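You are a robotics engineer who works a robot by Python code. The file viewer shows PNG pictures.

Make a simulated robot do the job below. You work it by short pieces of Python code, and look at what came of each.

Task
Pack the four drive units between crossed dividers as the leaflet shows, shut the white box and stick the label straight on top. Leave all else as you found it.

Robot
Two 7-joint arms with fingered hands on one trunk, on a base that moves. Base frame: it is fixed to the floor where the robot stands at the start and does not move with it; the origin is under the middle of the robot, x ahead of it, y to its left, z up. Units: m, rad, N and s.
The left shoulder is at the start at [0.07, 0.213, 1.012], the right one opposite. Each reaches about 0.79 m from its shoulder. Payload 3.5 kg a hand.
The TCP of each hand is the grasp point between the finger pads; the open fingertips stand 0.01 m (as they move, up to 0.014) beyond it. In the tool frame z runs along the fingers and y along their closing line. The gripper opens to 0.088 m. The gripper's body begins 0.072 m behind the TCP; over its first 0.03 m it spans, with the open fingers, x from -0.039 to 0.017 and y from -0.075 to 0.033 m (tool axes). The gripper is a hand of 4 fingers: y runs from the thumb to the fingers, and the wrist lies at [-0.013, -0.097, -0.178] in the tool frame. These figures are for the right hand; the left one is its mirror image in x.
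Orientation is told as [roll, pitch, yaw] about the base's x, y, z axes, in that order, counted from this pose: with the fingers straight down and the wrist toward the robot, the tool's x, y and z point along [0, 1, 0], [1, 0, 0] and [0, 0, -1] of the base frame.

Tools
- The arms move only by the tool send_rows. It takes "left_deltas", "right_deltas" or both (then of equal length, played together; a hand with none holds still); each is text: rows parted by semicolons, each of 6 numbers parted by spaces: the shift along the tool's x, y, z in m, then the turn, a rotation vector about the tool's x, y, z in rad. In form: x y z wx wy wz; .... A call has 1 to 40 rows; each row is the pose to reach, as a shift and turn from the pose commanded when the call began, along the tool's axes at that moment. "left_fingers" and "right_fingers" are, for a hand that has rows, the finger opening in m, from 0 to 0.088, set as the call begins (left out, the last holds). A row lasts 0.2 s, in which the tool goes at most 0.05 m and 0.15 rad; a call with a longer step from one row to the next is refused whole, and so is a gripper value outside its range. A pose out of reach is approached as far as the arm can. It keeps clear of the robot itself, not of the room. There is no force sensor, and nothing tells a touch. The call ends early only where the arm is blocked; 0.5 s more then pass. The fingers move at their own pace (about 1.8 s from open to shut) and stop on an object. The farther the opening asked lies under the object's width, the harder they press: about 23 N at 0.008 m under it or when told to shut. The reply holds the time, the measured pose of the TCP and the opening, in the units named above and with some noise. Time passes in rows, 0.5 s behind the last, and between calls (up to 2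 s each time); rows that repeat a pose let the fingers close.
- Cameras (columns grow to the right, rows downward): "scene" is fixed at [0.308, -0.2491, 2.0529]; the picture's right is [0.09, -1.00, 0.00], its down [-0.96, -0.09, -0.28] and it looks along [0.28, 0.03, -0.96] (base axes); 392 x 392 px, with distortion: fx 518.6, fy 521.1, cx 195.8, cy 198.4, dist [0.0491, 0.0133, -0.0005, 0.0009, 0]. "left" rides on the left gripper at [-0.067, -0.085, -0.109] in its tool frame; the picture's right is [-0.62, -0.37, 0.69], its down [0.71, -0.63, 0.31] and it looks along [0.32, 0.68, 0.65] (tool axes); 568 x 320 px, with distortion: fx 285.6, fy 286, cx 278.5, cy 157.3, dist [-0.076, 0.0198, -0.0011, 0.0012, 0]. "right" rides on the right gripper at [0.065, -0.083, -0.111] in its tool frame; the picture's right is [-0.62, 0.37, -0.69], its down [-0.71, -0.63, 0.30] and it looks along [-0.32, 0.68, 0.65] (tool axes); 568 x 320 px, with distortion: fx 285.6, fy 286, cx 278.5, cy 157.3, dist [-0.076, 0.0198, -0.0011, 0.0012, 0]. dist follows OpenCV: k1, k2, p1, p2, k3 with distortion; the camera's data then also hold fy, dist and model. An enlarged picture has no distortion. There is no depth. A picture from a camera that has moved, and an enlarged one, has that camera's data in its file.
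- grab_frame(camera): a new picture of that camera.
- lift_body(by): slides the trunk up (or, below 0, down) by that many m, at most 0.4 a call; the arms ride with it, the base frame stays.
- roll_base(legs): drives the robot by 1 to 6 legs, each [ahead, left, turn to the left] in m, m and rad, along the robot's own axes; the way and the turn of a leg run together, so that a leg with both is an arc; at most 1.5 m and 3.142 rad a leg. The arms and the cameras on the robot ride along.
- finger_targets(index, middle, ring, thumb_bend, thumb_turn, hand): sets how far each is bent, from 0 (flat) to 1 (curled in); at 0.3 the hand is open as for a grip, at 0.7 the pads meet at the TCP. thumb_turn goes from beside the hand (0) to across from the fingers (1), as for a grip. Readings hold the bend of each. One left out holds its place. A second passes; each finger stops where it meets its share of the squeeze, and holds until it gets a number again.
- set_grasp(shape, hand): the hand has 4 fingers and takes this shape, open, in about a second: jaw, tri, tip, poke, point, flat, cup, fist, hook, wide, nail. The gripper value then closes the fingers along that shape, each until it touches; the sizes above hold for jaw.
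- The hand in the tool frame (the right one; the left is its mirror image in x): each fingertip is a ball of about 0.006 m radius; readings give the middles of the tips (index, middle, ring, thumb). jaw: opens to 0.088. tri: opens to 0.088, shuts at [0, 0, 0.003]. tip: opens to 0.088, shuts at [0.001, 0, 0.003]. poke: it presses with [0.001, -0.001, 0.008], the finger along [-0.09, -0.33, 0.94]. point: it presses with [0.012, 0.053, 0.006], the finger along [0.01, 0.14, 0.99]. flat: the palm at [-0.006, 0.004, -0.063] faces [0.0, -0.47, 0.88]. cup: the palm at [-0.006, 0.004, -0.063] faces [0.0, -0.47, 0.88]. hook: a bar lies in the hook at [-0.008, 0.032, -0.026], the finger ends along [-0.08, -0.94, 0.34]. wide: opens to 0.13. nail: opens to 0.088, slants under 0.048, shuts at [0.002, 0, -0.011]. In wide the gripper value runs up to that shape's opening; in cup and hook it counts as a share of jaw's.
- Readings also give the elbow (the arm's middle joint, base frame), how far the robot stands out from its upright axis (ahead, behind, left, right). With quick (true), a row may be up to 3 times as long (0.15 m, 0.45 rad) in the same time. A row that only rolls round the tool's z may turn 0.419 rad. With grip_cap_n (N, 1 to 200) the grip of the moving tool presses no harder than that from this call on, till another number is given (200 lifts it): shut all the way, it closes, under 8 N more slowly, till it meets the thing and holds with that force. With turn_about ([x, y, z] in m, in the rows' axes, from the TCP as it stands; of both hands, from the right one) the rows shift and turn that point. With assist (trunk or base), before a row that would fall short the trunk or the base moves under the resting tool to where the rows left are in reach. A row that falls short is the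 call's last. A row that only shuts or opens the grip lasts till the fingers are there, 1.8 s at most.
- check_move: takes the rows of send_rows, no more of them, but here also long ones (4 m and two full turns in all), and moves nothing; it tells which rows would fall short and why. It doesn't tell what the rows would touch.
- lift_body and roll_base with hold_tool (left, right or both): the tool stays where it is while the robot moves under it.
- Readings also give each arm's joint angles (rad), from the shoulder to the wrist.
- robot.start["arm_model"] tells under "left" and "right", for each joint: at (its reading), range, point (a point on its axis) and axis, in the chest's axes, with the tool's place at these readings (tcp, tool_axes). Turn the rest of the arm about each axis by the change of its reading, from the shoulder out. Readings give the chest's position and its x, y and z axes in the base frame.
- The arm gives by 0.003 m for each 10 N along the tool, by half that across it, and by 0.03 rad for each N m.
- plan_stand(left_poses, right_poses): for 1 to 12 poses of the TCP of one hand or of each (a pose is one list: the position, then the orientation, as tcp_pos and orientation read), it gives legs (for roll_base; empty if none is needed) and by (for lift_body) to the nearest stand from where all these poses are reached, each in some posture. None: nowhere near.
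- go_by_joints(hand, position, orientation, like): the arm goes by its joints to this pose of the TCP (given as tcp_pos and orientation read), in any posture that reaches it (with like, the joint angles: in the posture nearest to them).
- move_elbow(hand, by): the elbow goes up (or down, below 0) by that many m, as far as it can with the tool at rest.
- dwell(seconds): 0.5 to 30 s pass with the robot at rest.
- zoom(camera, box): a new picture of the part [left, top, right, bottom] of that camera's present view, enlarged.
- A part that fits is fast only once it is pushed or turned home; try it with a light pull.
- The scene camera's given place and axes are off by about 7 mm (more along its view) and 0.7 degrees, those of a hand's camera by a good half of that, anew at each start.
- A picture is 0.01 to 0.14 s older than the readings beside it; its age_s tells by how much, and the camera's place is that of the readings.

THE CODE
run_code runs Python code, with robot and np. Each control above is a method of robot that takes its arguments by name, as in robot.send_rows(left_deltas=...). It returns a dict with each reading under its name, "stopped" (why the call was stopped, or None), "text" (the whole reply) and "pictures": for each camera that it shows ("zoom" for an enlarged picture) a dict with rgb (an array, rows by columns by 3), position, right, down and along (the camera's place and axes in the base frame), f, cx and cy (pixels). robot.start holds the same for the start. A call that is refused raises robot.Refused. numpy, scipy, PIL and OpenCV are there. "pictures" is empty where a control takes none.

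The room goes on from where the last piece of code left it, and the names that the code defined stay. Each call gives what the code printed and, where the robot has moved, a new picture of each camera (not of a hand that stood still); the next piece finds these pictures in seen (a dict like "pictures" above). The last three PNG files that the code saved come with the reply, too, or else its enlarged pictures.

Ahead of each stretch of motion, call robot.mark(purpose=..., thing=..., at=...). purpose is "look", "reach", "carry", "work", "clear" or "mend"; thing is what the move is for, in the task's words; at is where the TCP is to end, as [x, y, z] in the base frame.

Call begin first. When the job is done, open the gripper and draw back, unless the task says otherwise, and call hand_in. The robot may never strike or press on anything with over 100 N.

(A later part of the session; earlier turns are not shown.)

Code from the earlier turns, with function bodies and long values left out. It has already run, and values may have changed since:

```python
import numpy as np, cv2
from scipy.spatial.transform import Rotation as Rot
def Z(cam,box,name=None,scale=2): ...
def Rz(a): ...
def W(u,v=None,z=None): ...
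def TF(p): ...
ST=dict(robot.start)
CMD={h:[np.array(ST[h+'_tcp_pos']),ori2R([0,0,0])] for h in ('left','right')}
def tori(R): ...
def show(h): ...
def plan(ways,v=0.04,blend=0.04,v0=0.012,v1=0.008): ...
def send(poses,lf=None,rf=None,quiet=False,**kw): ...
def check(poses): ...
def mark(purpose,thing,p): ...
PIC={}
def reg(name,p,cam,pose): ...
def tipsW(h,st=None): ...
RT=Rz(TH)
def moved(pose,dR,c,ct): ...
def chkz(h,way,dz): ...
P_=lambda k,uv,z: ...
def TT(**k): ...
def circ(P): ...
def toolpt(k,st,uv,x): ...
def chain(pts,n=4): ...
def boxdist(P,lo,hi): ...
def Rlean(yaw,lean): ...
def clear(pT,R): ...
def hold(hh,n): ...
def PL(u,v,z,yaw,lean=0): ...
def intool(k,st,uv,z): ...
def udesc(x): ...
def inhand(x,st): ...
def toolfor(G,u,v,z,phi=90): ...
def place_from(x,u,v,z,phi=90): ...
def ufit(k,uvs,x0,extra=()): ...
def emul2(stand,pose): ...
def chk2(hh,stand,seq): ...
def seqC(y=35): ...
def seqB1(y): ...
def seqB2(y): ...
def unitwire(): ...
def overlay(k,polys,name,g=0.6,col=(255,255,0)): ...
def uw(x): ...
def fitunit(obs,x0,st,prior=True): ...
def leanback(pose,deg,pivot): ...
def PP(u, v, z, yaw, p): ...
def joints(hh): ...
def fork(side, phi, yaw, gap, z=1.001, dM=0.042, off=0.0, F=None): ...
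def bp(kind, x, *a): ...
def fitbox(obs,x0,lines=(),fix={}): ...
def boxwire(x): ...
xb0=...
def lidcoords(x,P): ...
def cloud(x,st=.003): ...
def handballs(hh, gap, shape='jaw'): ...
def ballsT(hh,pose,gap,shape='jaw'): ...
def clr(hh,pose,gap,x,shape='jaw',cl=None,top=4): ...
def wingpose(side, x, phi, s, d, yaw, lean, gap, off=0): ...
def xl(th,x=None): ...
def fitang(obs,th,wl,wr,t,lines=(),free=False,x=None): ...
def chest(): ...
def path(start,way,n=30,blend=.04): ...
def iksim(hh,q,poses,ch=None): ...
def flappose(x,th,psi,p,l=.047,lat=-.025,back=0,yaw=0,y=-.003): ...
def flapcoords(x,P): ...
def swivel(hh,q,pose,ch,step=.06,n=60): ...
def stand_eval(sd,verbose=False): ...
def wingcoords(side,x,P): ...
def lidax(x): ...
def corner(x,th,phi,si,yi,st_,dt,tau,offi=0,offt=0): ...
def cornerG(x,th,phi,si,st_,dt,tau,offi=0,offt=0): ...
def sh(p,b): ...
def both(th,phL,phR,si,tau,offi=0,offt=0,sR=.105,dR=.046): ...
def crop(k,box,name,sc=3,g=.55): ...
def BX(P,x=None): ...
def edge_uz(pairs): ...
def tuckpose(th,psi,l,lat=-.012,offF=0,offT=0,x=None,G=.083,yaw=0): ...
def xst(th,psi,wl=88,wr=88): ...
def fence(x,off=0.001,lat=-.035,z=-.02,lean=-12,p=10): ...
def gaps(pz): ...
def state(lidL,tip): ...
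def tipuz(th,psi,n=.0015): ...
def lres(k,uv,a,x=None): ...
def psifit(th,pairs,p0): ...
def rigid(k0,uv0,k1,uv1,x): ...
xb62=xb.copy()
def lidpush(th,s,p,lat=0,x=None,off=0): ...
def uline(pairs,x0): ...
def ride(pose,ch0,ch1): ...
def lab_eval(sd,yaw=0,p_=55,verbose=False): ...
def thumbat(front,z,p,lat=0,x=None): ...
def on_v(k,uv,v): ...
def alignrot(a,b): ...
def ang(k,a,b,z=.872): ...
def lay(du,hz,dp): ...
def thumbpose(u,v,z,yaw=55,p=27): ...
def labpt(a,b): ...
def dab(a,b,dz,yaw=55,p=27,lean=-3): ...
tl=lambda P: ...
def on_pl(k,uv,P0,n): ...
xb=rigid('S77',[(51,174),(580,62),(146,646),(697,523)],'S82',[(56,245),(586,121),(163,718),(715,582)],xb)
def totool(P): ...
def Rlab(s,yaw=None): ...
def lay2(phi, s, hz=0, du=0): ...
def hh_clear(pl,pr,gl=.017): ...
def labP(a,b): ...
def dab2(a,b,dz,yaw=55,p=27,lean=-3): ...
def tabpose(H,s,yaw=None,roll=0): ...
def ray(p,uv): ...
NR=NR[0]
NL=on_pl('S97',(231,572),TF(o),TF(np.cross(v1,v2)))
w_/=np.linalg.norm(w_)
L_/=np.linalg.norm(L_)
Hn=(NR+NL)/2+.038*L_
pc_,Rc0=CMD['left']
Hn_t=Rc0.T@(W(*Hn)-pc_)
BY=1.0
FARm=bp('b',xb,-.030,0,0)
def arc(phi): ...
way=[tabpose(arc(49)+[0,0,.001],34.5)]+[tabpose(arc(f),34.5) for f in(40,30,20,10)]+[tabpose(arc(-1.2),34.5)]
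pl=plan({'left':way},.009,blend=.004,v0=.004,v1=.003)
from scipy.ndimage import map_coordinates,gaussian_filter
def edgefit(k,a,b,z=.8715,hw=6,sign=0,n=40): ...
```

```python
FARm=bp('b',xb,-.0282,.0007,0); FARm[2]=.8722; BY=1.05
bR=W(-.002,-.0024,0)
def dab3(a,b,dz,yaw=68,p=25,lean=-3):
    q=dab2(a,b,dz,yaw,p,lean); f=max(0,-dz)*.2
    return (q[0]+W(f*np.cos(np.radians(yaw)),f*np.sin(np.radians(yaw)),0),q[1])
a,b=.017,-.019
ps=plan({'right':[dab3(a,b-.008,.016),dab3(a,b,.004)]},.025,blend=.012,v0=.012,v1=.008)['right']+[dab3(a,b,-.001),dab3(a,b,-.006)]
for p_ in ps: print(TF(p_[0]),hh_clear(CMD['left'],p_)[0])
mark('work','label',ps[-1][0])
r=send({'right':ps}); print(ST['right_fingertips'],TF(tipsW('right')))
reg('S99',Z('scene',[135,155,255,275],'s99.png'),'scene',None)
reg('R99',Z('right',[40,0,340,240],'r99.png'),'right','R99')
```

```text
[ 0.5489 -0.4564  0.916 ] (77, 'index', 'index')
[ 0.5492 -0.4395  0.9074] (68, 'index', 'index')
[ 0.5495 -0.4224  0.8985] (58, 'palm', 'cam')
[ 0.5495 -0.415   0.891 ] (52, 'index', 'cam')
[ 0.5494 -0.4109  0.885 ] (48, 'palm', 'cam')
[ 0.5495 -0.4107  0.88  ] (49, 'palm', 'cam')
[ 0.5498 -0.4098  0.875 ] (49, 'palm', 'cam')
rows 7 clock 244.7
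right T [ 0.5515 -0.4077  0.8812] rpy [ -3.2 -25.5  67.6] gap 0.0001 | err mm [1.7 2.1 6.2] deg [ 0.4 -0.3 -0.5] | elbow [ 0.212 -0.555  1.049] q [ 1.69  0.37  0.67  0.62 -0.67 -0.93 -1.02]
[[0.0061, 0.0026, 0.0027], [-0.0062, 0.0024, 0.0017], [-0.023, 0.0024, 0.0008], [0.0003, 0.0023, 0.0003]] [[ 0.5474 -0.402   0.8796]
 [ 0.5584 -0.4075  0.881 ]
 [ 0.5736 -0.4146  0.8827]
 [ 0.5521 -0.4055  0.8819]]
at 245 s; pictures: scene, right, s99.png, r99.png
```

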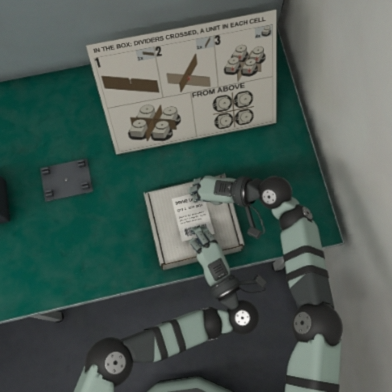

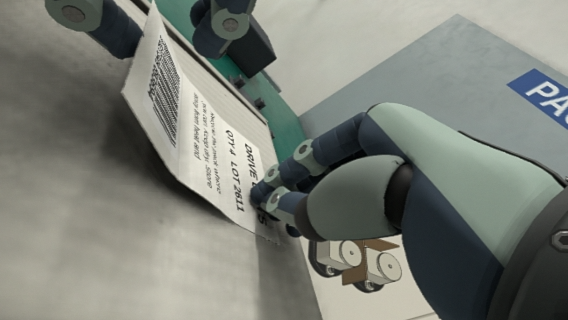

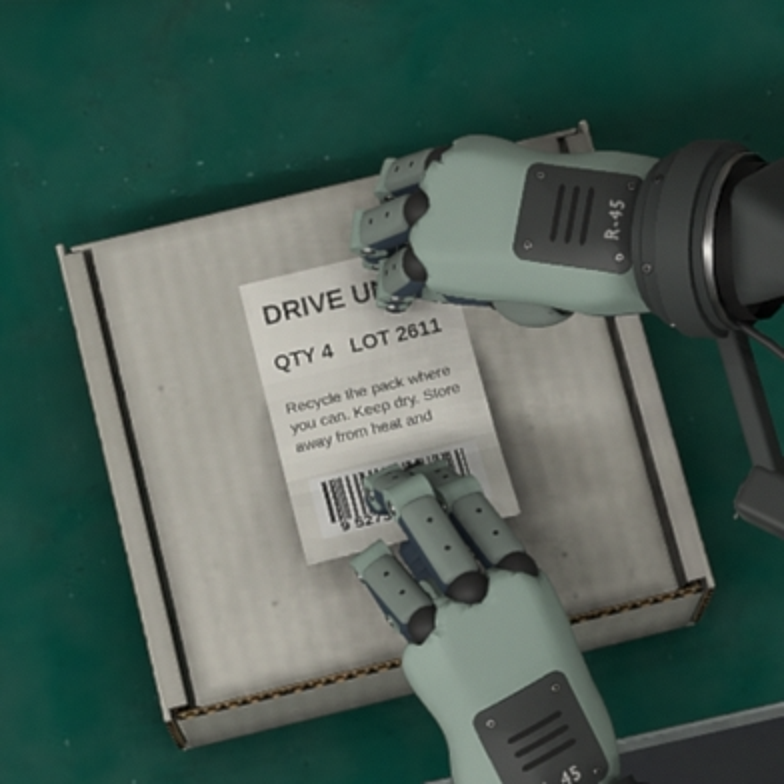

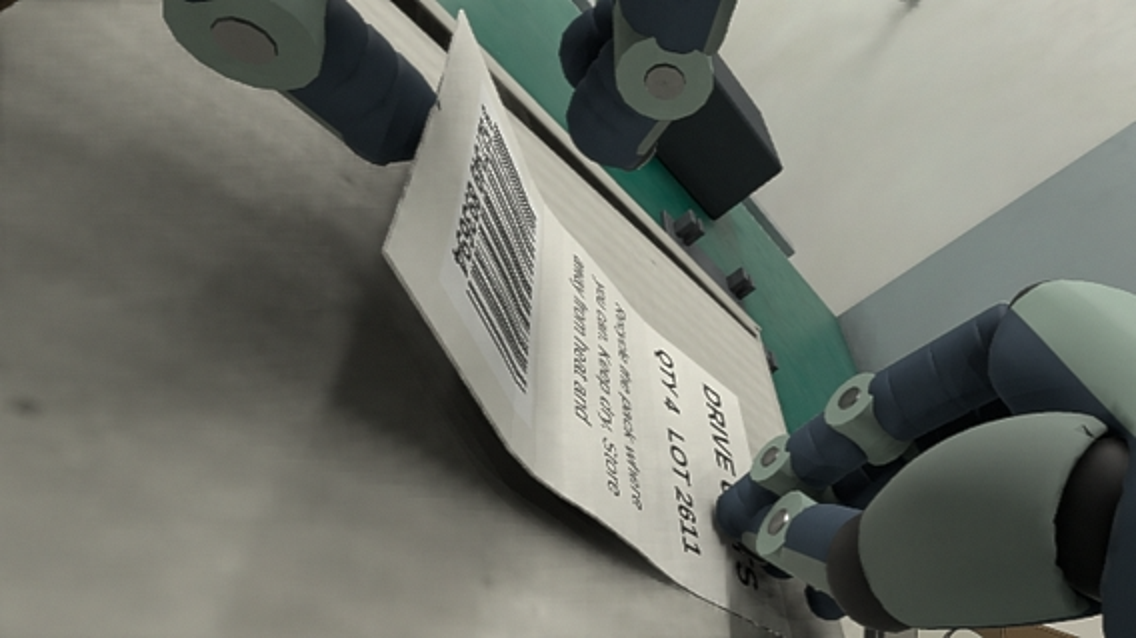

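```python
reg('L99',Z('left',[250,100,500,290],'l99.png'),'left','L98')
show('left')
print('label far',edgefit('S99',(240,286),(350,260)),'left',edgefit('S99',(240,286),(275,430)),'box left',edgefit('S99',(60,255),(163,715)),'hinge',edgefit('S99',(100,247),(350,185)))
print('NR',TT(S99=(520,515),R99=(383,252)),'NL',TT(S99=(308,565),R99=(463,9)))
print('fold',on_v('R99',(505,450),-.4234),'far hinge',on_v('R99',(675,583),-.423))
```

```text
left T [ 0.4593 -0.3863  0.9043] rpy [ 10.3 -56.1   8.5] gap 0.0168 | err mm [-2.6  5.8  0.5] deg [ 0.   0.  -0.5] | elbow [ 0.234 -0.16   1.004] q [ 1.48 -0.33  1.12  1.13 -0.5   1.9  -1.78]
label far (np.float64(0.88), array([-0.0282,  0.0178]), np.float64(0.03)) left (np.float64(0.91), array([-0.0561,  0.0388]), np.float64(0.04)) box left (np.float64(0.95), array([-0.0887,  0.0993]), np.float64(0.07)) hinge (np.float64(1.25), array([0.0004, 0.0375]), np.float64(0.02))
NR (array([ 0.4577, -0.4244,  0.8948]), [0.0003, 0.0003]) NL (array([ 0.4572, -0.3491,  0.8943]), [0.0004, 0.0004])
fold [ 0.4855 -0.4234  0.8801] far hinge [ 0.5279 -0.423   0.8733]
at 245 s; pictures: l99.png
```

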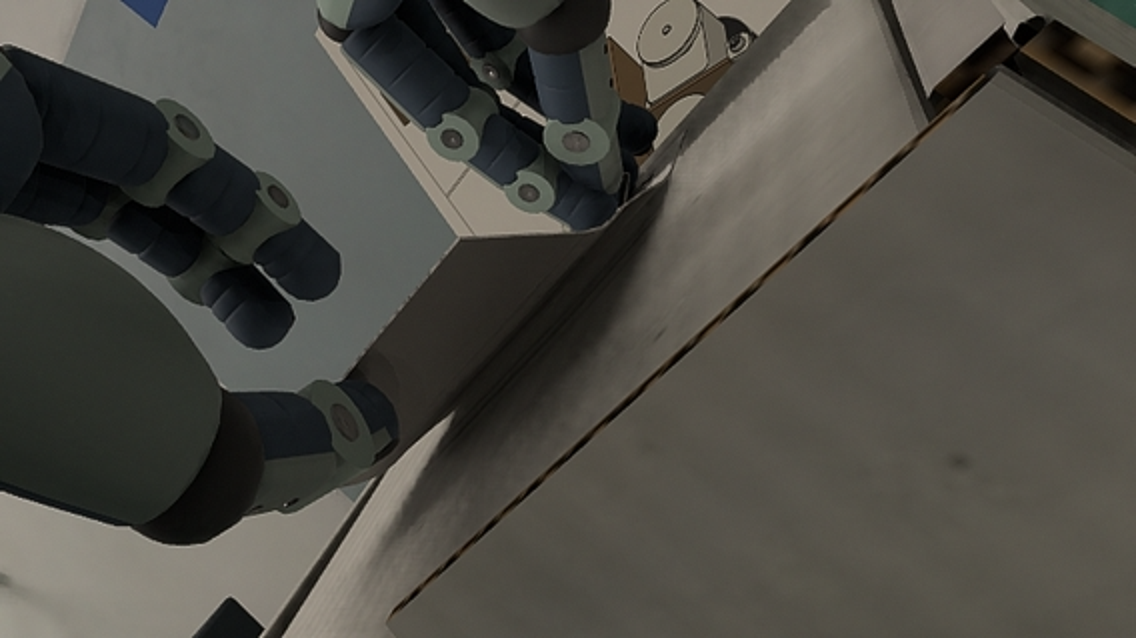

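```python
ROCK=W(-.0019,.0023,.0024); B1=(CMD['left'][0]+W(.001,0,-.002),CMD['left'][1])
def lp(f): return (B1[0]-f*ROCK,B1[1])
def hop(a0,b0,a1,b1,y0,y1,dz=-.006):
    am,bm,ym=(a0+a1)/2,(b0+b1)/2,(y0+y1)/2
    R=[dab3(a0,b0,.001,y0),dab3(a0*.9+a1*.1,b0*.9+b1*.1,.008,y0),dab3(am,bm,.011,ym),dab3(a0*.05+a1*.95,b0*.05+b1*.95,.008,y1),dab3(a1,b1,.002,y1),dab3(a1,b1,dz,y1),dab3(a1,b1,dz,y1)]
    return R,[lp(f) for f in(0,0,0,0,0,1,1)]
Rs=[];Ls=[]
for args in((.017,-.019,.017,.018,68,70),(.017,.018,.053,.017,70,72),(.053,.017,.055,-.019,72,70)):
    R_,L_s=hop(*args); Rs+=R_; Ls+=L_s
print([hh_clear(l,r_)[0][0] for l,r_ in zip(Ls,Rs)],check({'left':Ls,'right':Rs}))
mark('work','label',Rs[-1][0])
r=send({'left':Ls,'right':Rs}); print(ST['left_fingertips'],TF(tipsW('right')))
```

```text
[48, 44, 32, 18, 17, 15, 15, 17, 15, 14, 12, 11, 6, 6, 10, 15, 22, 20, 19, 16, 16] ['ok', 'ok']
rows 21 clock 249.6
left T [ 0.4662 -0.3914  0.8993] rpy [ 10.3 -56.    8.5] gap 0.0168 | err mm [ 1.4  3.  -0.1] deg [ 0.   0.2 -0.5] | elbow [ 0.233 -0.163  1.001] q [ 1.46 -0.35  1.13  1.08 -0.49  1.87 -1.78]
right T [ 0.5107 -0.4087  0.8801] rpy [ -2.8 -25.4  69.9] gap 0.0001 | err mm [-1.3  1.8  6.5] deg [ 0.5  0.  -0.1] | elbow [ 0.194 -0.577  1.091] q [ 1.86  0.45  0.47  0.94 -0.77 -0.77 -1.03]
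[[-0.0068, 0.0126, 0.0029], [0.0068, 0.014, 0.0037], [0.0211, -0.006, -0.0462], [0.0002, -0.0142, 0.0021]] [[ 0.5064 -0.4032  0.8785]
 [ 0.5175 -0.4083  0.8799]
 [ 0.533  -0.4147  0.8814]
 [ 0.5112 -0.4065  0.8808]]
at 250 s; pictures: scene, right, left
```

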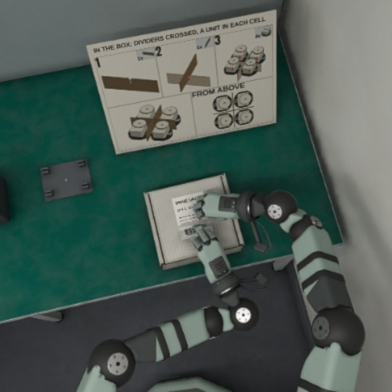

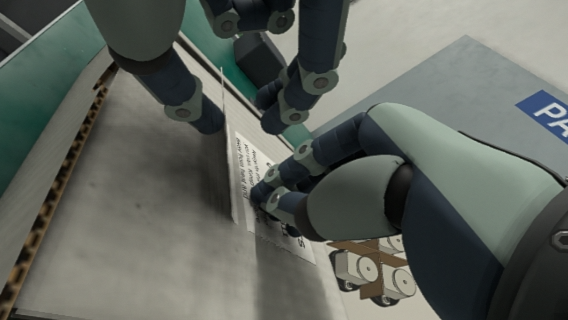

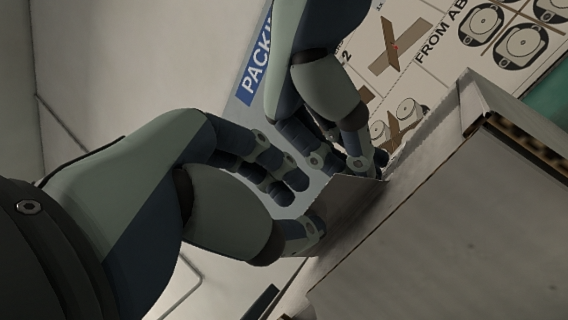

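```python
reg('S100',Z('scene',[135,155,255,275],'s100.png'),'scene',None)
reg('L100',Z('left',[250,100,500,290],'l100.png'),'left','L98')
reg('R100',Z('right',[40,0,340,240],'r100.png'),'right','R100')
```

```text
at 250 s; pictures: s100.png, l100.png, r100.png
```

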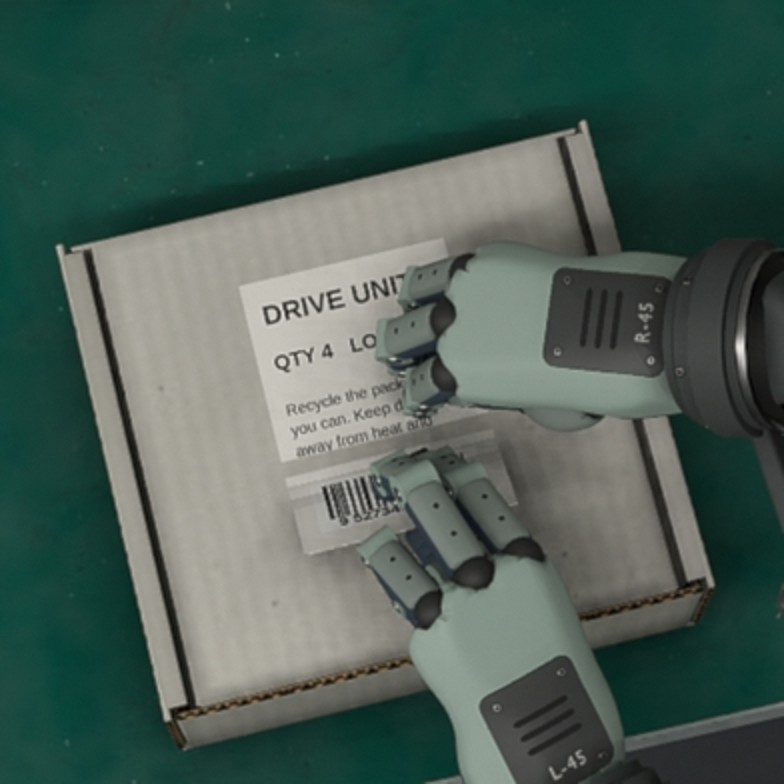

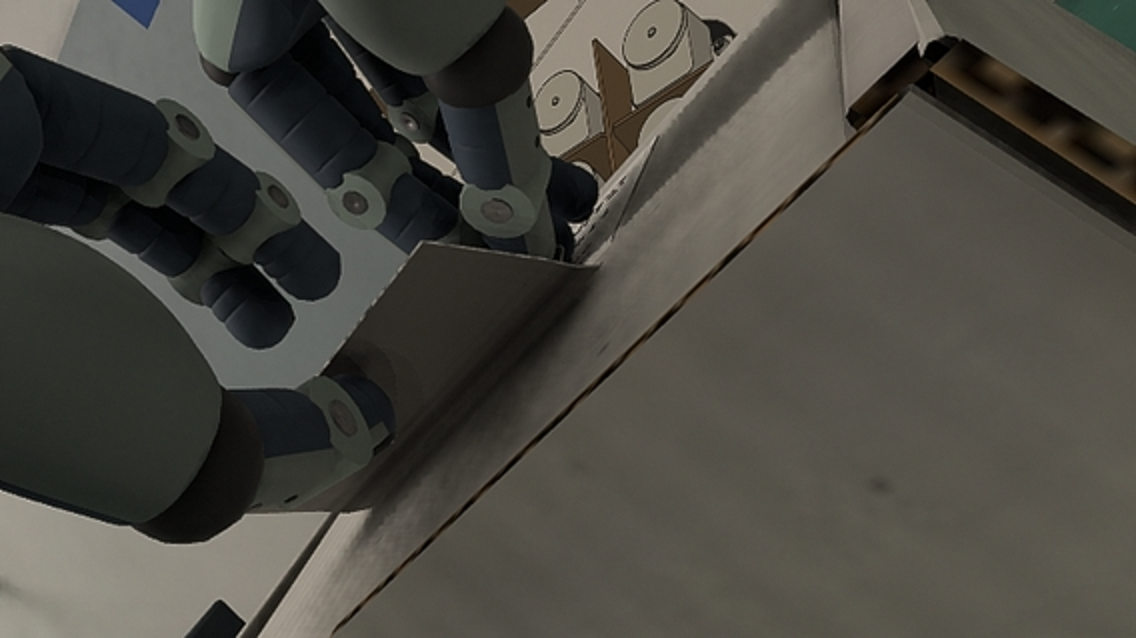

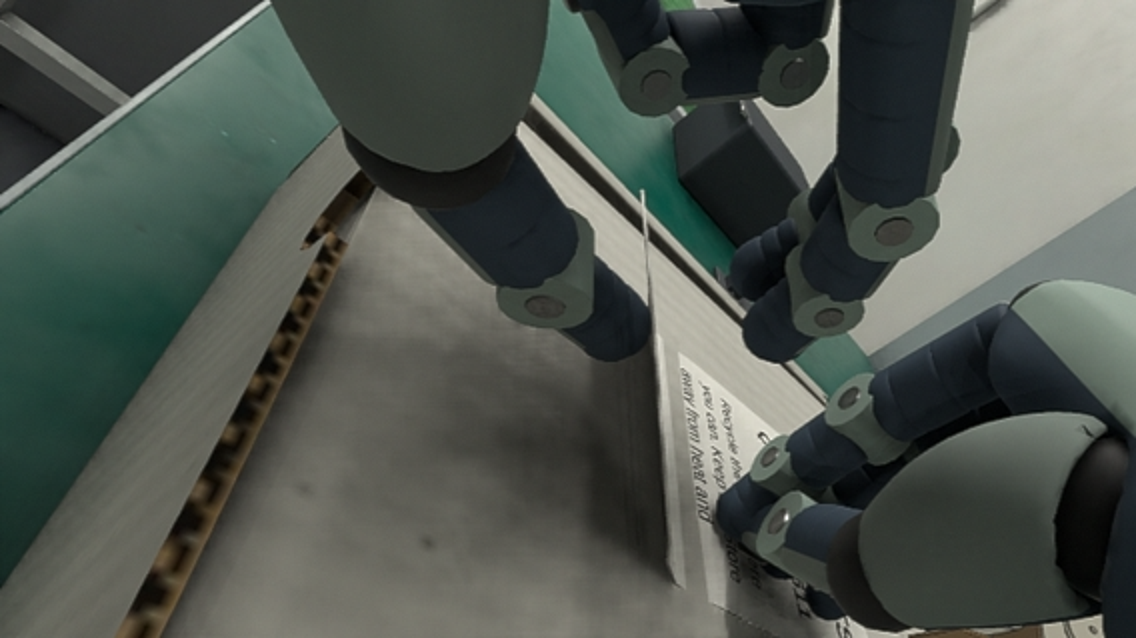

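```python
c0=tuple(CMD['left']); d_=W(-.011,.0022,-.003)
ps=[(c0[0]+d_*f,c0[1]) for f in(.25,.55,.8,1)]
mark('clear','label',ps[-1][0]+W(-.03,0,0))
r=send({'left':ps}); print(ST['left_fingertips'],TF(tipsW('left')[3])); show('right')
reg('S101',Z('scene',[135,155,255,275],'s101.png'),'scene',None)
reg('L101',Z('left',[250,100,500,290],'l101.png'),'left','L98')
reg('R101',Z('right',[100,40,340,260],'r101.png'),'right','R100')
```

```text
rows 4 clock 250.8
left T [ 0.4546 -0.3895  0.8968] rpy [ 10.2 -56.1   8.6] gap 0.0168 | err mm [0.8 2.7 0.4] deg [-0.   0.1 -0.5] | elbow [ 0.234 -0.163  0.998] q [ 1.48 -0.34  1.11  1.14 -0.5   1.92 -1.77]
[[-0.0068, 0.0126, 0.0029], [0.0068, 0.014, 0.0037], [0.0211, -0.006, -0.0462], [0.0002, -0.0142, 0.0021]] [ 0.4483 -0.3898  0.8839]
right T [ 0.5107 -0.4087  0.8801] rpy [ -2.8 -25.4  69.9] gap 0.0001 | err mm [-1.3  1.8  6.5] deg [ 0.5  0.  -0.1] | elbow [ 0.194 -0.577  1.091] q [ 1.86  0.45  0.47  0.94 -0.77 -0.77 -1.03]
at 251 s; pictures: scene, left, s101.png, l101.png, r101.png
```

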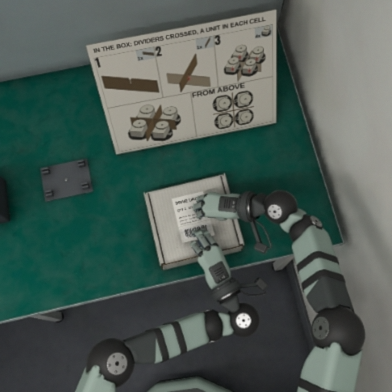

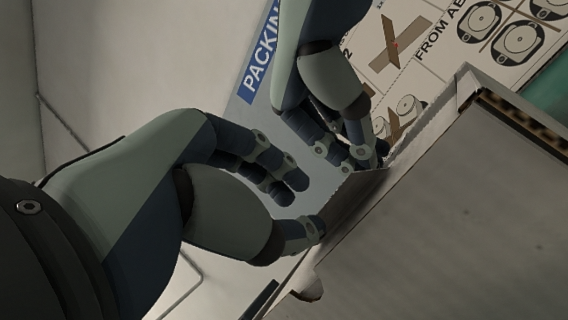

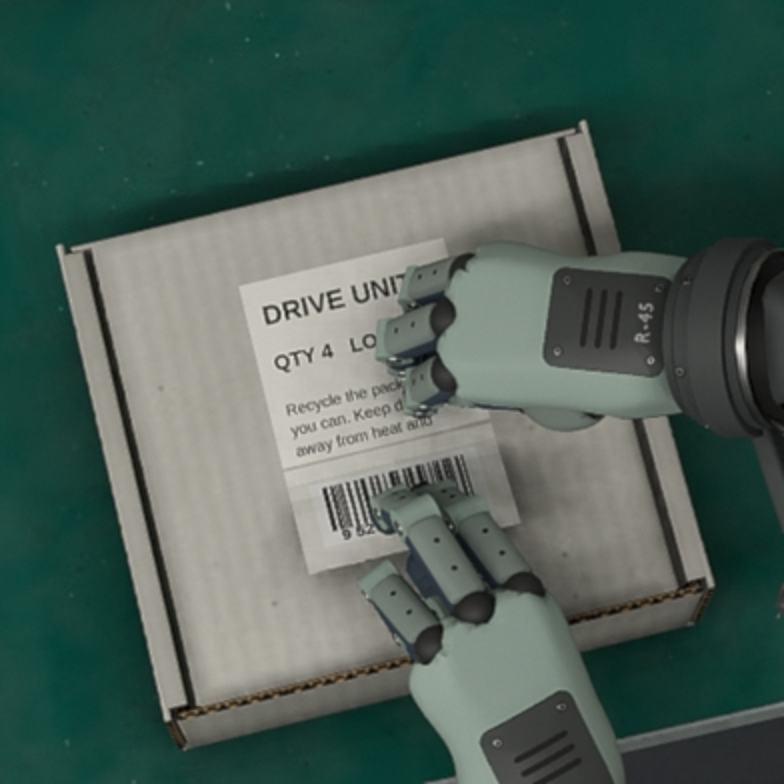

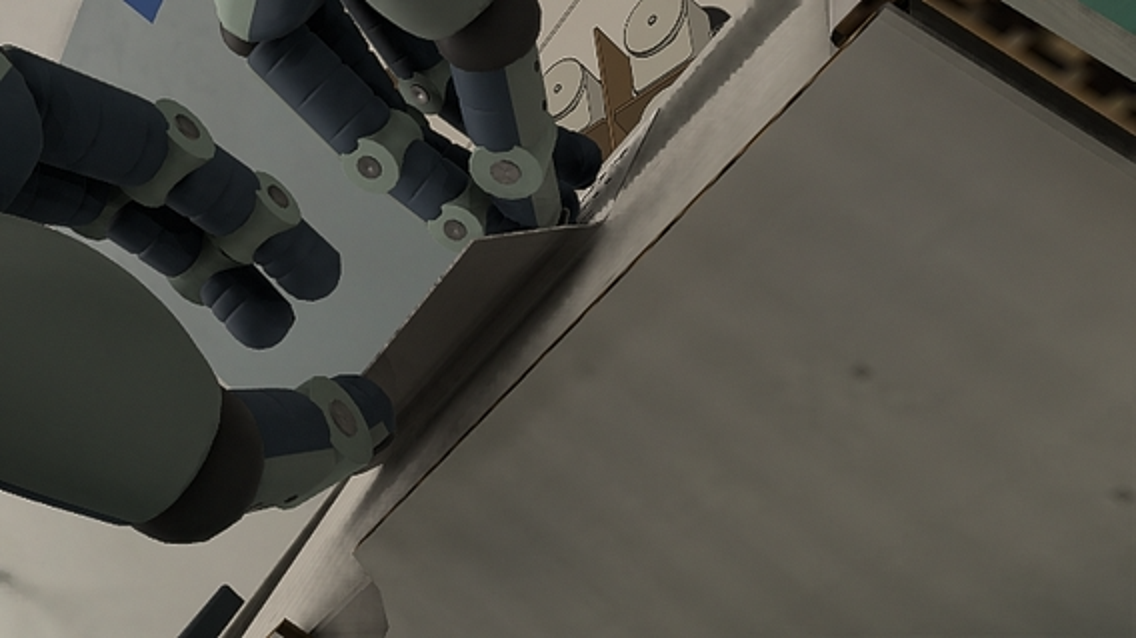

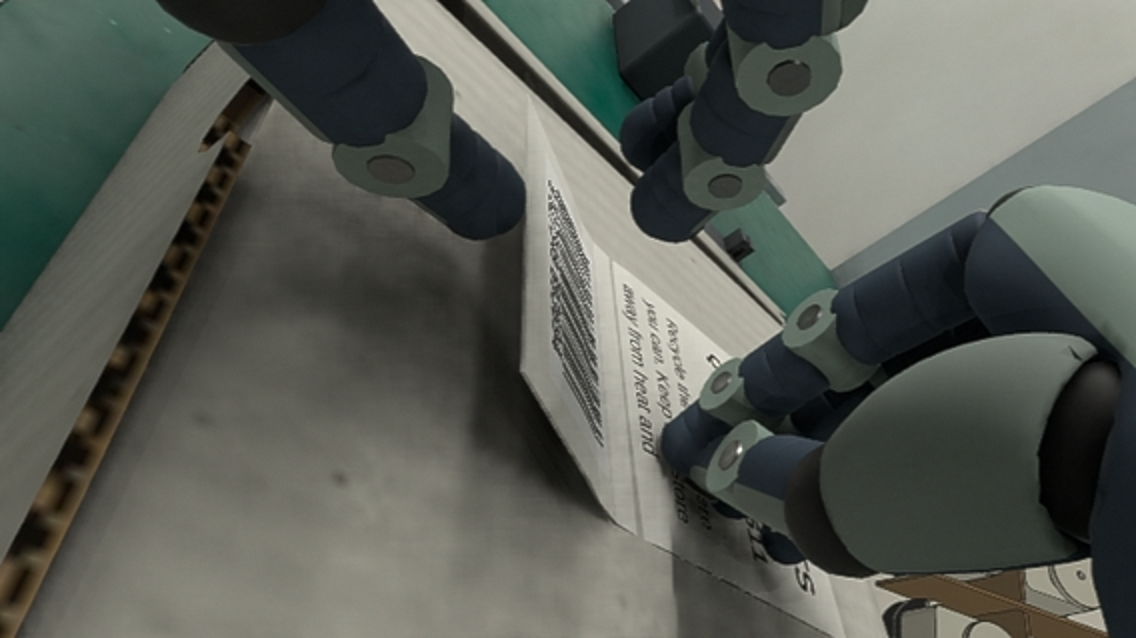

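```python
c0=tuple(CMD['left']); d_=W(-.011,0,0)
ps=[(c0[0]+d_*f,c0[1]) for f in(.3,.65,1)]
r=send({'left':ps}); print(ST['left_fingertips'],TF(tipsW('left')[3])); show('right')
reg('S102',Z('scene',[135,155,255,275],'s102.png'),'scene',None)
reg('R102',Z('right',[100,40,340,260],'r102.png'),'right','R100')
```

```text
rows 3 clock 251.8
left T [ 0.4444 -0.3898  0.898 ] rpy [ 10.3 -56.    8.7] gap 0.0168 | err mm [1.6 2.4 1.6] deg [ 0.   0.2 -0.4] | elbow [ 0.234 -0.163  1.007] q [ 1.49 -0.34  1.1   1.18 -0.5   1.96 -1.76]
[[-0.0068, 0.0126, 0.0029], [0.0068, 0.014, 0.0037], [0.0211, -0.006, -0.0462], [0.0002, -0.0142, 0.0021]] [ 0.4382 -0.3902  0.8851]
right T [ 0.5107 -0.4087  0.8801] rpy [ -2.8 -25.4  69.9] gap 0.0001 | err mm [-1.3  1.8  6.5] deg [ 0.5  0.  -0.1] | elbow [ 0.194 -0.577  1.091] q [ 1.86  0.45  0.47  0.94 -0.77 -0.77 -1.03]
at 252 s; pictures: scene, left, s102.png, r102.png
```

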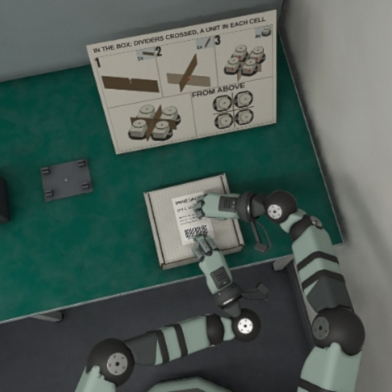

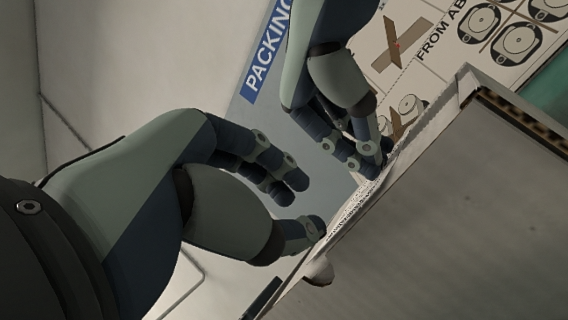

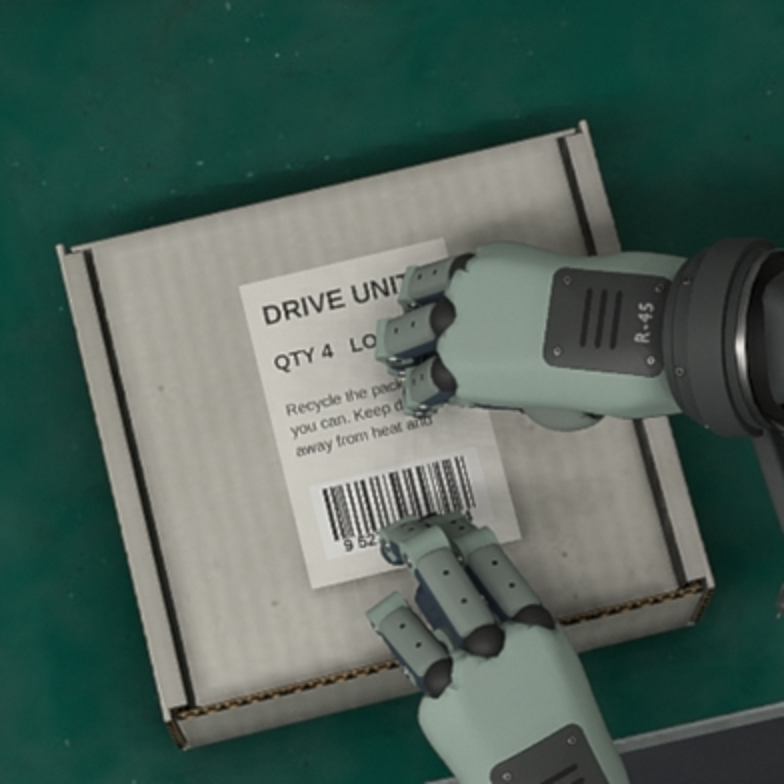

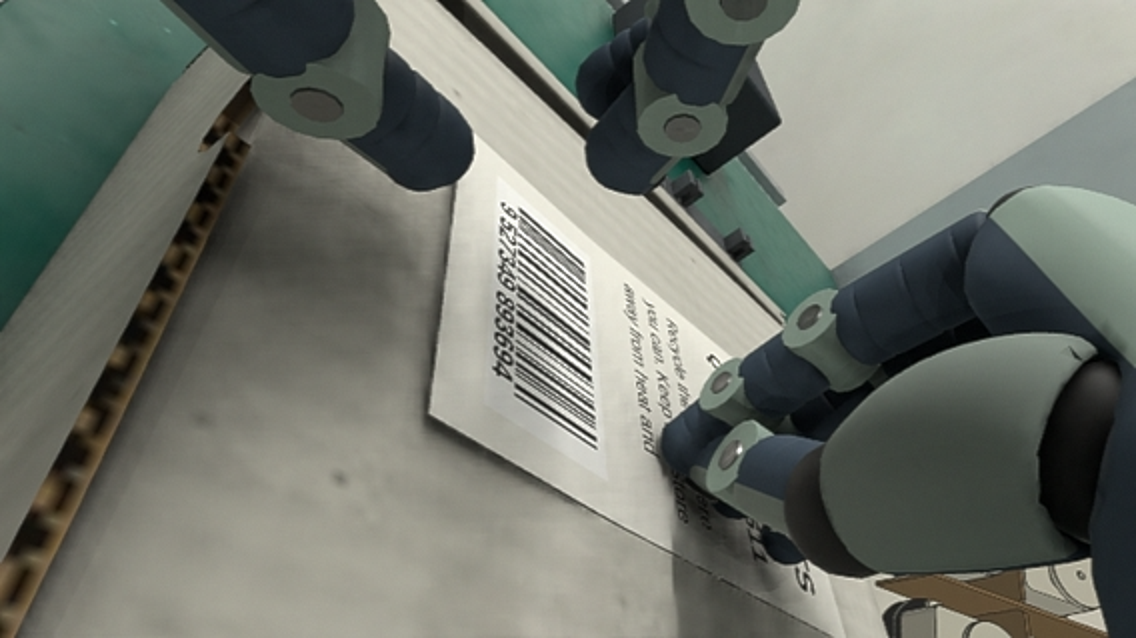

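```python
c0=tuple(CMD['left'])
for Lend in(PP(.40,-.20,.99,-35,45),PP(.40,-.17,.99,-45,45),PP(.38,-.22,1.0,-30,50)):
    Lm=(W(.405,-.365,.945),Rot.from_rotvec(Rot.from_matrix(Lend[1]@c0[1].T).as_rotvec()*.15).as_matrix()@c0[1])
    Ls=plan({'left':[Lm,Lend]},.04,blend=.03)['left']
    o=iksim('left',ST['left_joint angles'],Ls); print(len(Ls),check({'left':Ls}),[(q.round(2).tolist(),P[3].round(2).tolist()) for q,P in o[::4]+o[-1:]])
    print([clr('left',l,min(.088,.017+.01*(i+1)),xb,'tri')[0][0] for i,l in enumerate(Ls)])
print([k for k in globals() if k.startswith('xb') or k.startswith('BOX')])
```

```text
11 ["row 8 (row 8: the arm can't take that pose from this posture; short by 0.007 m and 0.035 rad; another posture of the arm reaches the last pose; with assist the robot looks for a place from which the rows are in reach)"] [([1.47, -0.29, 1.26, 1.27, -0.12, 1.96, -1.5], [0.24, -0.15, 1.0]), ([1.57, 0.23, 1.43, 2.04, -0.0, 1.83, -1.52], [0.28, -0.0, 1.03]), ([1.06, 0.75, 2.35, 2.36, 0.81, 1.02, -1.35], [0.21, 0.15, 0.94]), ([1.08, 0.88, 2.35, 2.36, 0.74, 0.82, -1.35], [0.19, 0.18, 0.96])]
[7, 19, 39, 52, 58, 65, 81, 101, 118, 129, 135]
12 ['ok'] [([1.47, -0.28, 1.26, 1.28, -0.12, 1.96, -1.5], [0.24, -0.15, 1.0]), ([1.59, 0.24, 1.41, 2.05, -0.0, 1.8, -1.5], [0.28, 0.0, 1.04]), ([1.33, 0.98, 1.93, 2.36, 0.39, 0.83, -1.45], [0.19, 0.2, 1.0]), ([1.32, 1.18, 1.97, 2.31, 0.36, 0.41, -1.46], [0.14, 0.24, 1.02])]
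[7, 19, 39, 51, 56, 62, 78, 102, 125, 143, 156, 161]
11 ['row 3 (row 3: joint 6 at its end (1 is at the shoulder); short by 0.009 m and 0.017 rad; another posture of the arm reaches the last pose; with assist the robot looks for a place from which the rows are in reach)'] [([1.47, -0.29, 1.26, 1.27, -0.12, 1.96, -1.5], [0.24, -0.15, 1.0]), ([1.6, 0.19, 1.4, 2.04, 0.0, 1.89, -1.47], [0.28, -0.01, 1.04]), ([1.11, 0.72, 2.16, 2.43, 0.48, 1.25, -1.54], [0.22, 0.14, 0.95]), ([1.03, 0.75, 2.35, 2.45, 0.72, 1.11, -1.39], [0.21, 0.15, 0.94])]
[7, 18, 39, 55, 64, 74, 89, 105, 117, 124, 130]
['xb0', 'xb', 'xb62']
at 252 s; pictures: scene
```

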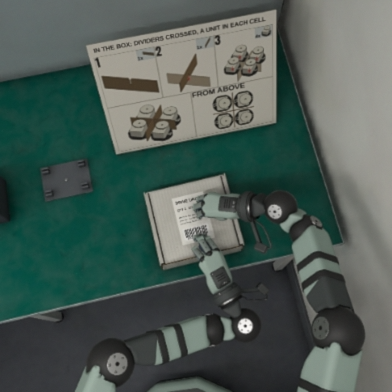

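```python
print(xb0,xb62)
Lend=PP(.46,-.19,1.0,-38,40)
Lm=(W(.436,-.372,.945),Rot.from_rotvec(Rot.from_matrix(Lend[1]@c0[1].T).as_rotvec()*.2).as_matrix()@c0[1])
Ls=plan({'left':[Lm,Lend]},.04,blend=.03)['left']
o=iksim('left',ST['left_joint angles'],Ls); print(len(Ls),check({'left':Ls}),[(q.round(2).tolist(),P[3].round(2).tolist()) for q,P in o[::3]+o[-1:]])
print([clr('left',l,min(.088,.017+.01*(i+1)),xb,'tri')[0][0] for i,l in enumerate(Ls)])
def hopR(a0,b0,a1,b1,y0,y1,dz=-.006):
    am,bm,ym=(a0+a1)/2,(b0+b1)/2,(y0+y1)/2
    return [dab3(a0,b0,.001,y0),dab3(a0*.9+a1*.1,b0*.9+b1*.1,.008,y0),dab3(am,bm,.011,ym),dab3(a0*.05+a1*.95,b0*.05+b1*.95,.008,y1),dab3(a1,b1,.002,y1),dab3(a1,b1,dz,y1),dab3(a1,b1,dz,y1)]
h1=hopR(.055,-.019,.094,-.019,70,64); h2=hopR(.094,-.019,.094,.018,64,62)
Rs=hold('right',4)+h1+h2; Ls2=Ls+[Ls[-1]]*(len(Rs)-len(Ls))
print([hh_clear(l,r_,min(.088,.017+.01*(i+1)))[0] for i,(l,r_) in enumerate(zip(Ls2,Rs))],check({'left':Ls2,'right':Rs}))
print([(q.round(2).tolist(),P[3].round(2).tolist()) for q,P in iksim('right',ST['right_joint angles'],Rs)[::5]])
```

```text
[ 0.6227 -0.4196 -0.1784 -0.3013  1.1258  0.8245  0.    ] [ 0.5851 -0.3883  1.8701  5.3334 56.6647 88.0872 47.9917]
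11 ['ok'] [([1.47, -0.28, 1.27, 1.27, -0.12, 1.93, -1.51], [0.24, -0.15, 1.0]), ([1.53, 0.12, 1.47, 1.8, 0.0, 1.76, -1.56], [0.28, -0.03, 1.02]), ([0.99, 0.47, 2.38, 2.12, 0.65, 1.2, -1.74], [0.23, 0.08, 0.91]), ([1.18, 0.81, 2.35, 2.08, 0.82, 0.62, -1.43], [0.21, 0.17, 0.97]), ([1.19, 0.83, 2.35, 2.07, 0.81, 0.56, -1.43], [0.21, 0.17, 0.98])]
[8, 21, 37, 46, 52, 62, 84, 108, 127, 139, 146]
[(34, 'index', 'index'), (32, 'index', 'index'), (42, 'index', 'index'), (64, 'index', 'index'), (86, 'index', 'index'), (109, 'index', 'index'), (135, 'index', 'index'), (160, 'index', 'index'), (179, 'index', 'index'), (192, 'index', 'index'), (197, 'index', 'index'), (195, 'index', 'index'), (189, 'index', 'index'), (174, 'index', 'palm'), (160, 'index', 'palm'), (162, 'index', 'index'), (164, 'index', 'palm'), (164, 'index', 'palm')] ['ok', 'ok']
[([1.83, 0.45, 0.48, 0.9, -0.77, -0.79, -1.04], [0.19, -0.58, 1.08]), ([1.88, 0.46, 0.46, 0.95, -0.77, -0.79, -1.03], [0.19, -0.58, 1.1]), ([2.07, 0.48, 0.24, 1.34, -0.75, -0.49, -1.12], [0.17, -0.59, 1.14]), ([2.13, 0.42, 0.24, 1.45, -0.69, -0.37, -1.11], [0.17, -0.57, 1.16])]
at 252 s; pictures: scene
```

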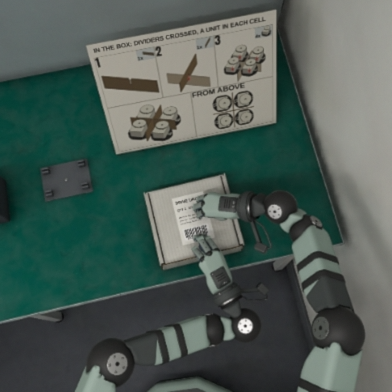

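```python
mark('work','label',Rs[-1][0])
r=send({'left':Ls2,'right':Rs},lf=.088); print(TF(tipsW('right')))
reg('S103',Z('scene',[135,155,255,275],'s103.png'),'scene',None)
reg('R103',Z('right',[100,40,400,320],'r103.png'),'right','R103')
```

```text
rows 18 clock 257.5
left T [ 0.463  -0.1869  1.0013] rpy [ -0.3 -40.1 -38. ] gap 0.0824 | err mm [3.  3.1 1.3] deg [-0.2  0.1 -0.1] | elbow [0.191 0.197 1.062] q [ 1.68  0.99  1.67  2.09  0.47  0.47 -1.28]
right T [ 0.4713 -0.3695  0.8788] rpy [ -3.  -25.3  61.7] gap 0.0001 | err mm [-0.5  4.8  6.6] deg [ 0.3 -0.1 -0.3] | elbow [ 0.173 -0.571  1.161] q [ 2.13  0.42  0.26  1.47 -0.68 -0.34 -1.12]
[[ 0.4678 -0.3637  0.876 ]
 [ 0.4795 -0.3712  0.8785]
 [ 0.4926 -0.3786  0.8802]
 [ 0.4721 -0.3674  0.8795]]
at 258 s; pictures: scene, right, left, s103.png, r103.png
```

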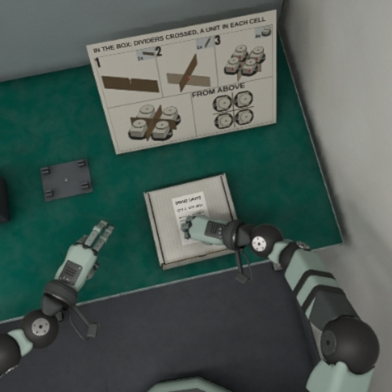

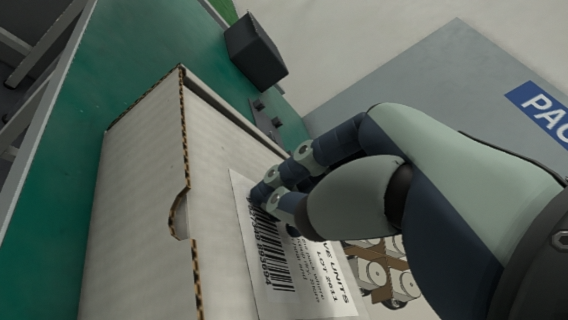

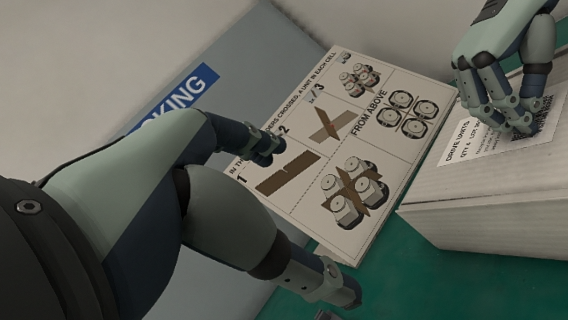

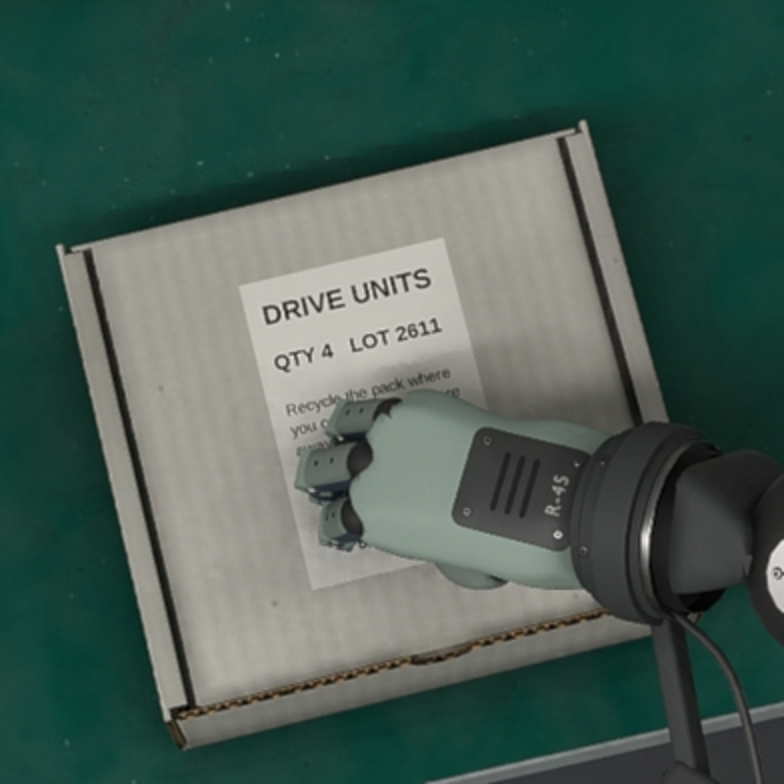

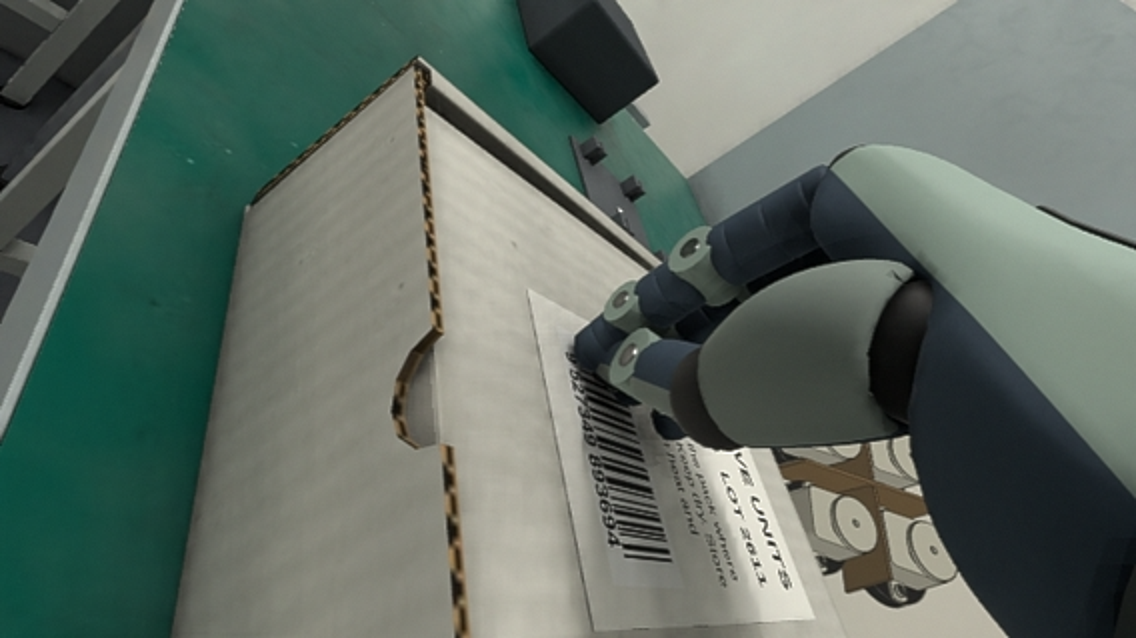

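```python
c0=tuple(CMD['right'])
for Rend in(PP(.46,-.52,.99,25,30),PP(.48,-.53,.99,15,35),PP(.48,-.53,1.0,10,45)):
    up=dab3(.094,.018,.035,62)
    Rs=plan({'right':[up,Rend]},.04,blend=.025,v0=.014)['right']
    o=iksim('right',ST['right_joint angles'],Rs); print(len(Rs),check({'right':Rs}),[(q.round(2).tolist(),P[3].round(2).tolist()) for q,P in o[::3]+o[-1:]])
    print([clr('right',l,min(.088,.01*i),xb,'jaw')[0][0] for i,l in enumerate(Rs)],[TF(p_[0]).round(3).tolist() for p_ in Rs[:3]])
```

```text
9 ['ok'] [([2.14, 0.42, 0.25, 1.45, -0.68, -0.37, -1.1], [0.17, -0.57, 1.16]), ([2.37, 0.53, 0.16, 1.62, -0.58, -0.27, -1.03], [0.12, -0.6, 1.21]), ([2.6, 0.62, 0.04, 1.76, -0.44, -0.1, -0.93], [0.07, -0.62, 1.23]), ([2.65, 0.63, 0.01, 1.78, -0.4, -0.07, -0.9], [0.06, -0.62, 1.24])]
[1, 20, 35, 49, 62, 73, 85, 93, 97] [[0.472, -0.375, 0.886], [0.471, -0.378, 0.907], [0.47, -0.397, 0.925]]
11 ['ok'] [([2.14, 0.42, 0.25, 1.45, -0.68, -0.37, -1.1], [0.17, -0.57, 1.16]), ([2.33, 0.51, 0.19, 1.6, -0.59, -0.24, -1.05], [0.13, -0.59, 1.2]), ([2.53, 0.61, 0.09, 1.77, -0.45, 0.04, -0.95], [0.08, -0.62, 1.22]), ([2.61, 0.63, 0.05, 1.82, -0.36, 0.16, -0.87], [0.06, -0.62, 1.23]), ([2.62, 0.63, 0.05, 1.83, -0.34, 0.18, -0.86], [0.06, -0.62, 1.23])]
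[0, 19, 32, 42, 51, 60, 69, 79, 87, 90, 94] [[0.472, -0.375, 0.886], [0.472, -0.377, 0.906], [0.472, -0.393, 0.922]]
12 ['ok'] [([2.14, 0.42, 0.25, 1.45, -0.68, -0.37, -1.1], [0.17, -0.57, 1.16]), ([2.32, 0.52, 0.19, 1.62, -0.62, -0.21, -1.08], [0.13, -0.6, 1.2]), ([2.49, 0.65, 0.11, 1.82, -0.53, 0.14, -1.06], [0.09, -0.63, 1.21]), ([2.58, 0.7, 0.08, 1.91, -0.45, 0.38, -1.0], [0.06, -0.64, 1.22]), ([2.6, 0.71, 0.08, 1.93, -0.43, 0.43, -0.98], [0.06, -0.64, 1.22])]
[1, 19, 32, 41, 49, 57, 65, 74, 82, 88, 92, 95] [[0.472, -0.375, 0.886], [0.472, -0.377, 0.906], [0.472, -0.39, 0.922]]
at 258 s; pictures: scene
```

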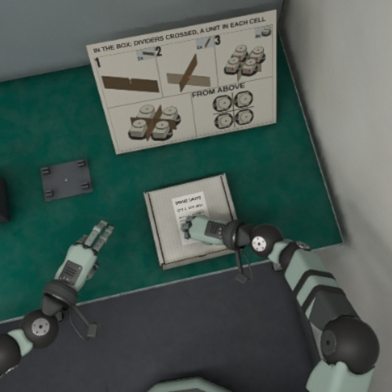

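```python
Rend=PP(.485,-.515,.995,25,30)
Rs=plan({'right':[dab3(.094,.018,.035,62),Rend]},.04,blend=.025,v0=.014)['right']
print(check({'right':Rs}),[(q.round(2).tolist(),P[3].round(2).tolist()) for q,P in iksim('right',ST['right_joint angles'],Rs)[-1:]])
mark('clear','label',Rend[0])
r=send({'right':Rs},rf=.088)
```

```text
['ok'] [([2.58, 0.6, 0.07, 1.68, -0.39, -0.09, -0.85], [0.07, -0.61, 1.23])]
rows 9 clock 260.5
right T [ 0.484  -0.5133  0.993 ] rpy [  0.4 -29.7  24.9] gap 0.0877 | err mm [-1.   1.7 -2. ] deg [0.2 0.4 0.1] | elbow [ 0.075 -0.611  1.235] q [ 2.59  0.59  0.06  1.7  -0.39 -0.09 -0.84]
at 261 s; pictures: scene, right
```

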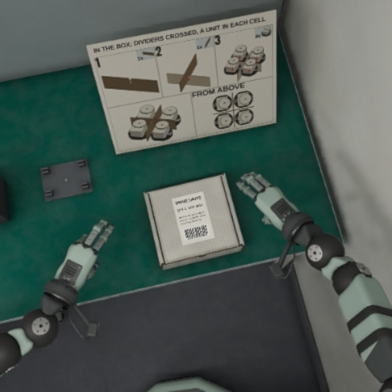

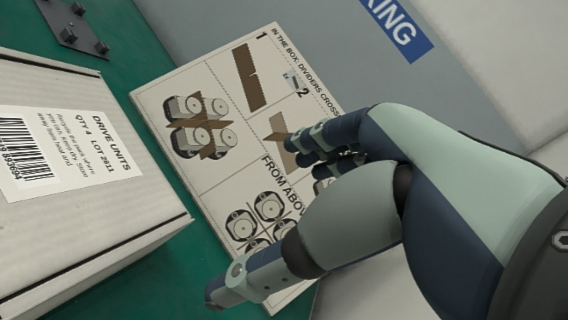

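```python
reg('S104',Z('scene',[135,155,255,275],'s104.png'),'scene',None)
reg('L104',Z('left',[380,40,568,280],'l104.png'),'left','L104')
reg('R104',Z('right',[20,40,320,320],'r104.png'),'right','R104')
print('label far',edgefit('S104',(240,286),(444,238)),'left',edgefit('S104',(240,286),(311,589),z=.870),'right',edgefit('S104',(444,238),(522,540),z=.870),'near',edgefit('S104',(311,589),(522,540),z=.8685))
print('box hinge',edgefit('S104',(100,247),(505,147)),'left wall',edgefit('S104',(60,255),(163,715)),'lid left',edgefit('S104',(95,255),(194,700),hw=4,sign=-1))
```

```text
label far (np.float64(0.93), array([-0.0282,  0.0004]), np.float64(0.03)) left (np.float64(0.9), array([-0.0856,  0.0388]), np.float64(0.02)) right (np.float64(0.78), array([-0.0861, -0.0372]), np.float64(0.03)) near (np.float64(0.92), array([-0.1421,  0.0008]), np.float64(0.07))
box hinge (np.float64(1.13), array([0.0005, 0.0085]), np.float64(0.06)) left wall (np.float64(0.96), array([-0.0887,  0.0993]), np.float64(0.05)) lid left (np.float64(1.03), array([-0.0888,  0.0873]), np.float64(0.06))
at 261 s; pictures: s104.png, l104.png, r104.png
```

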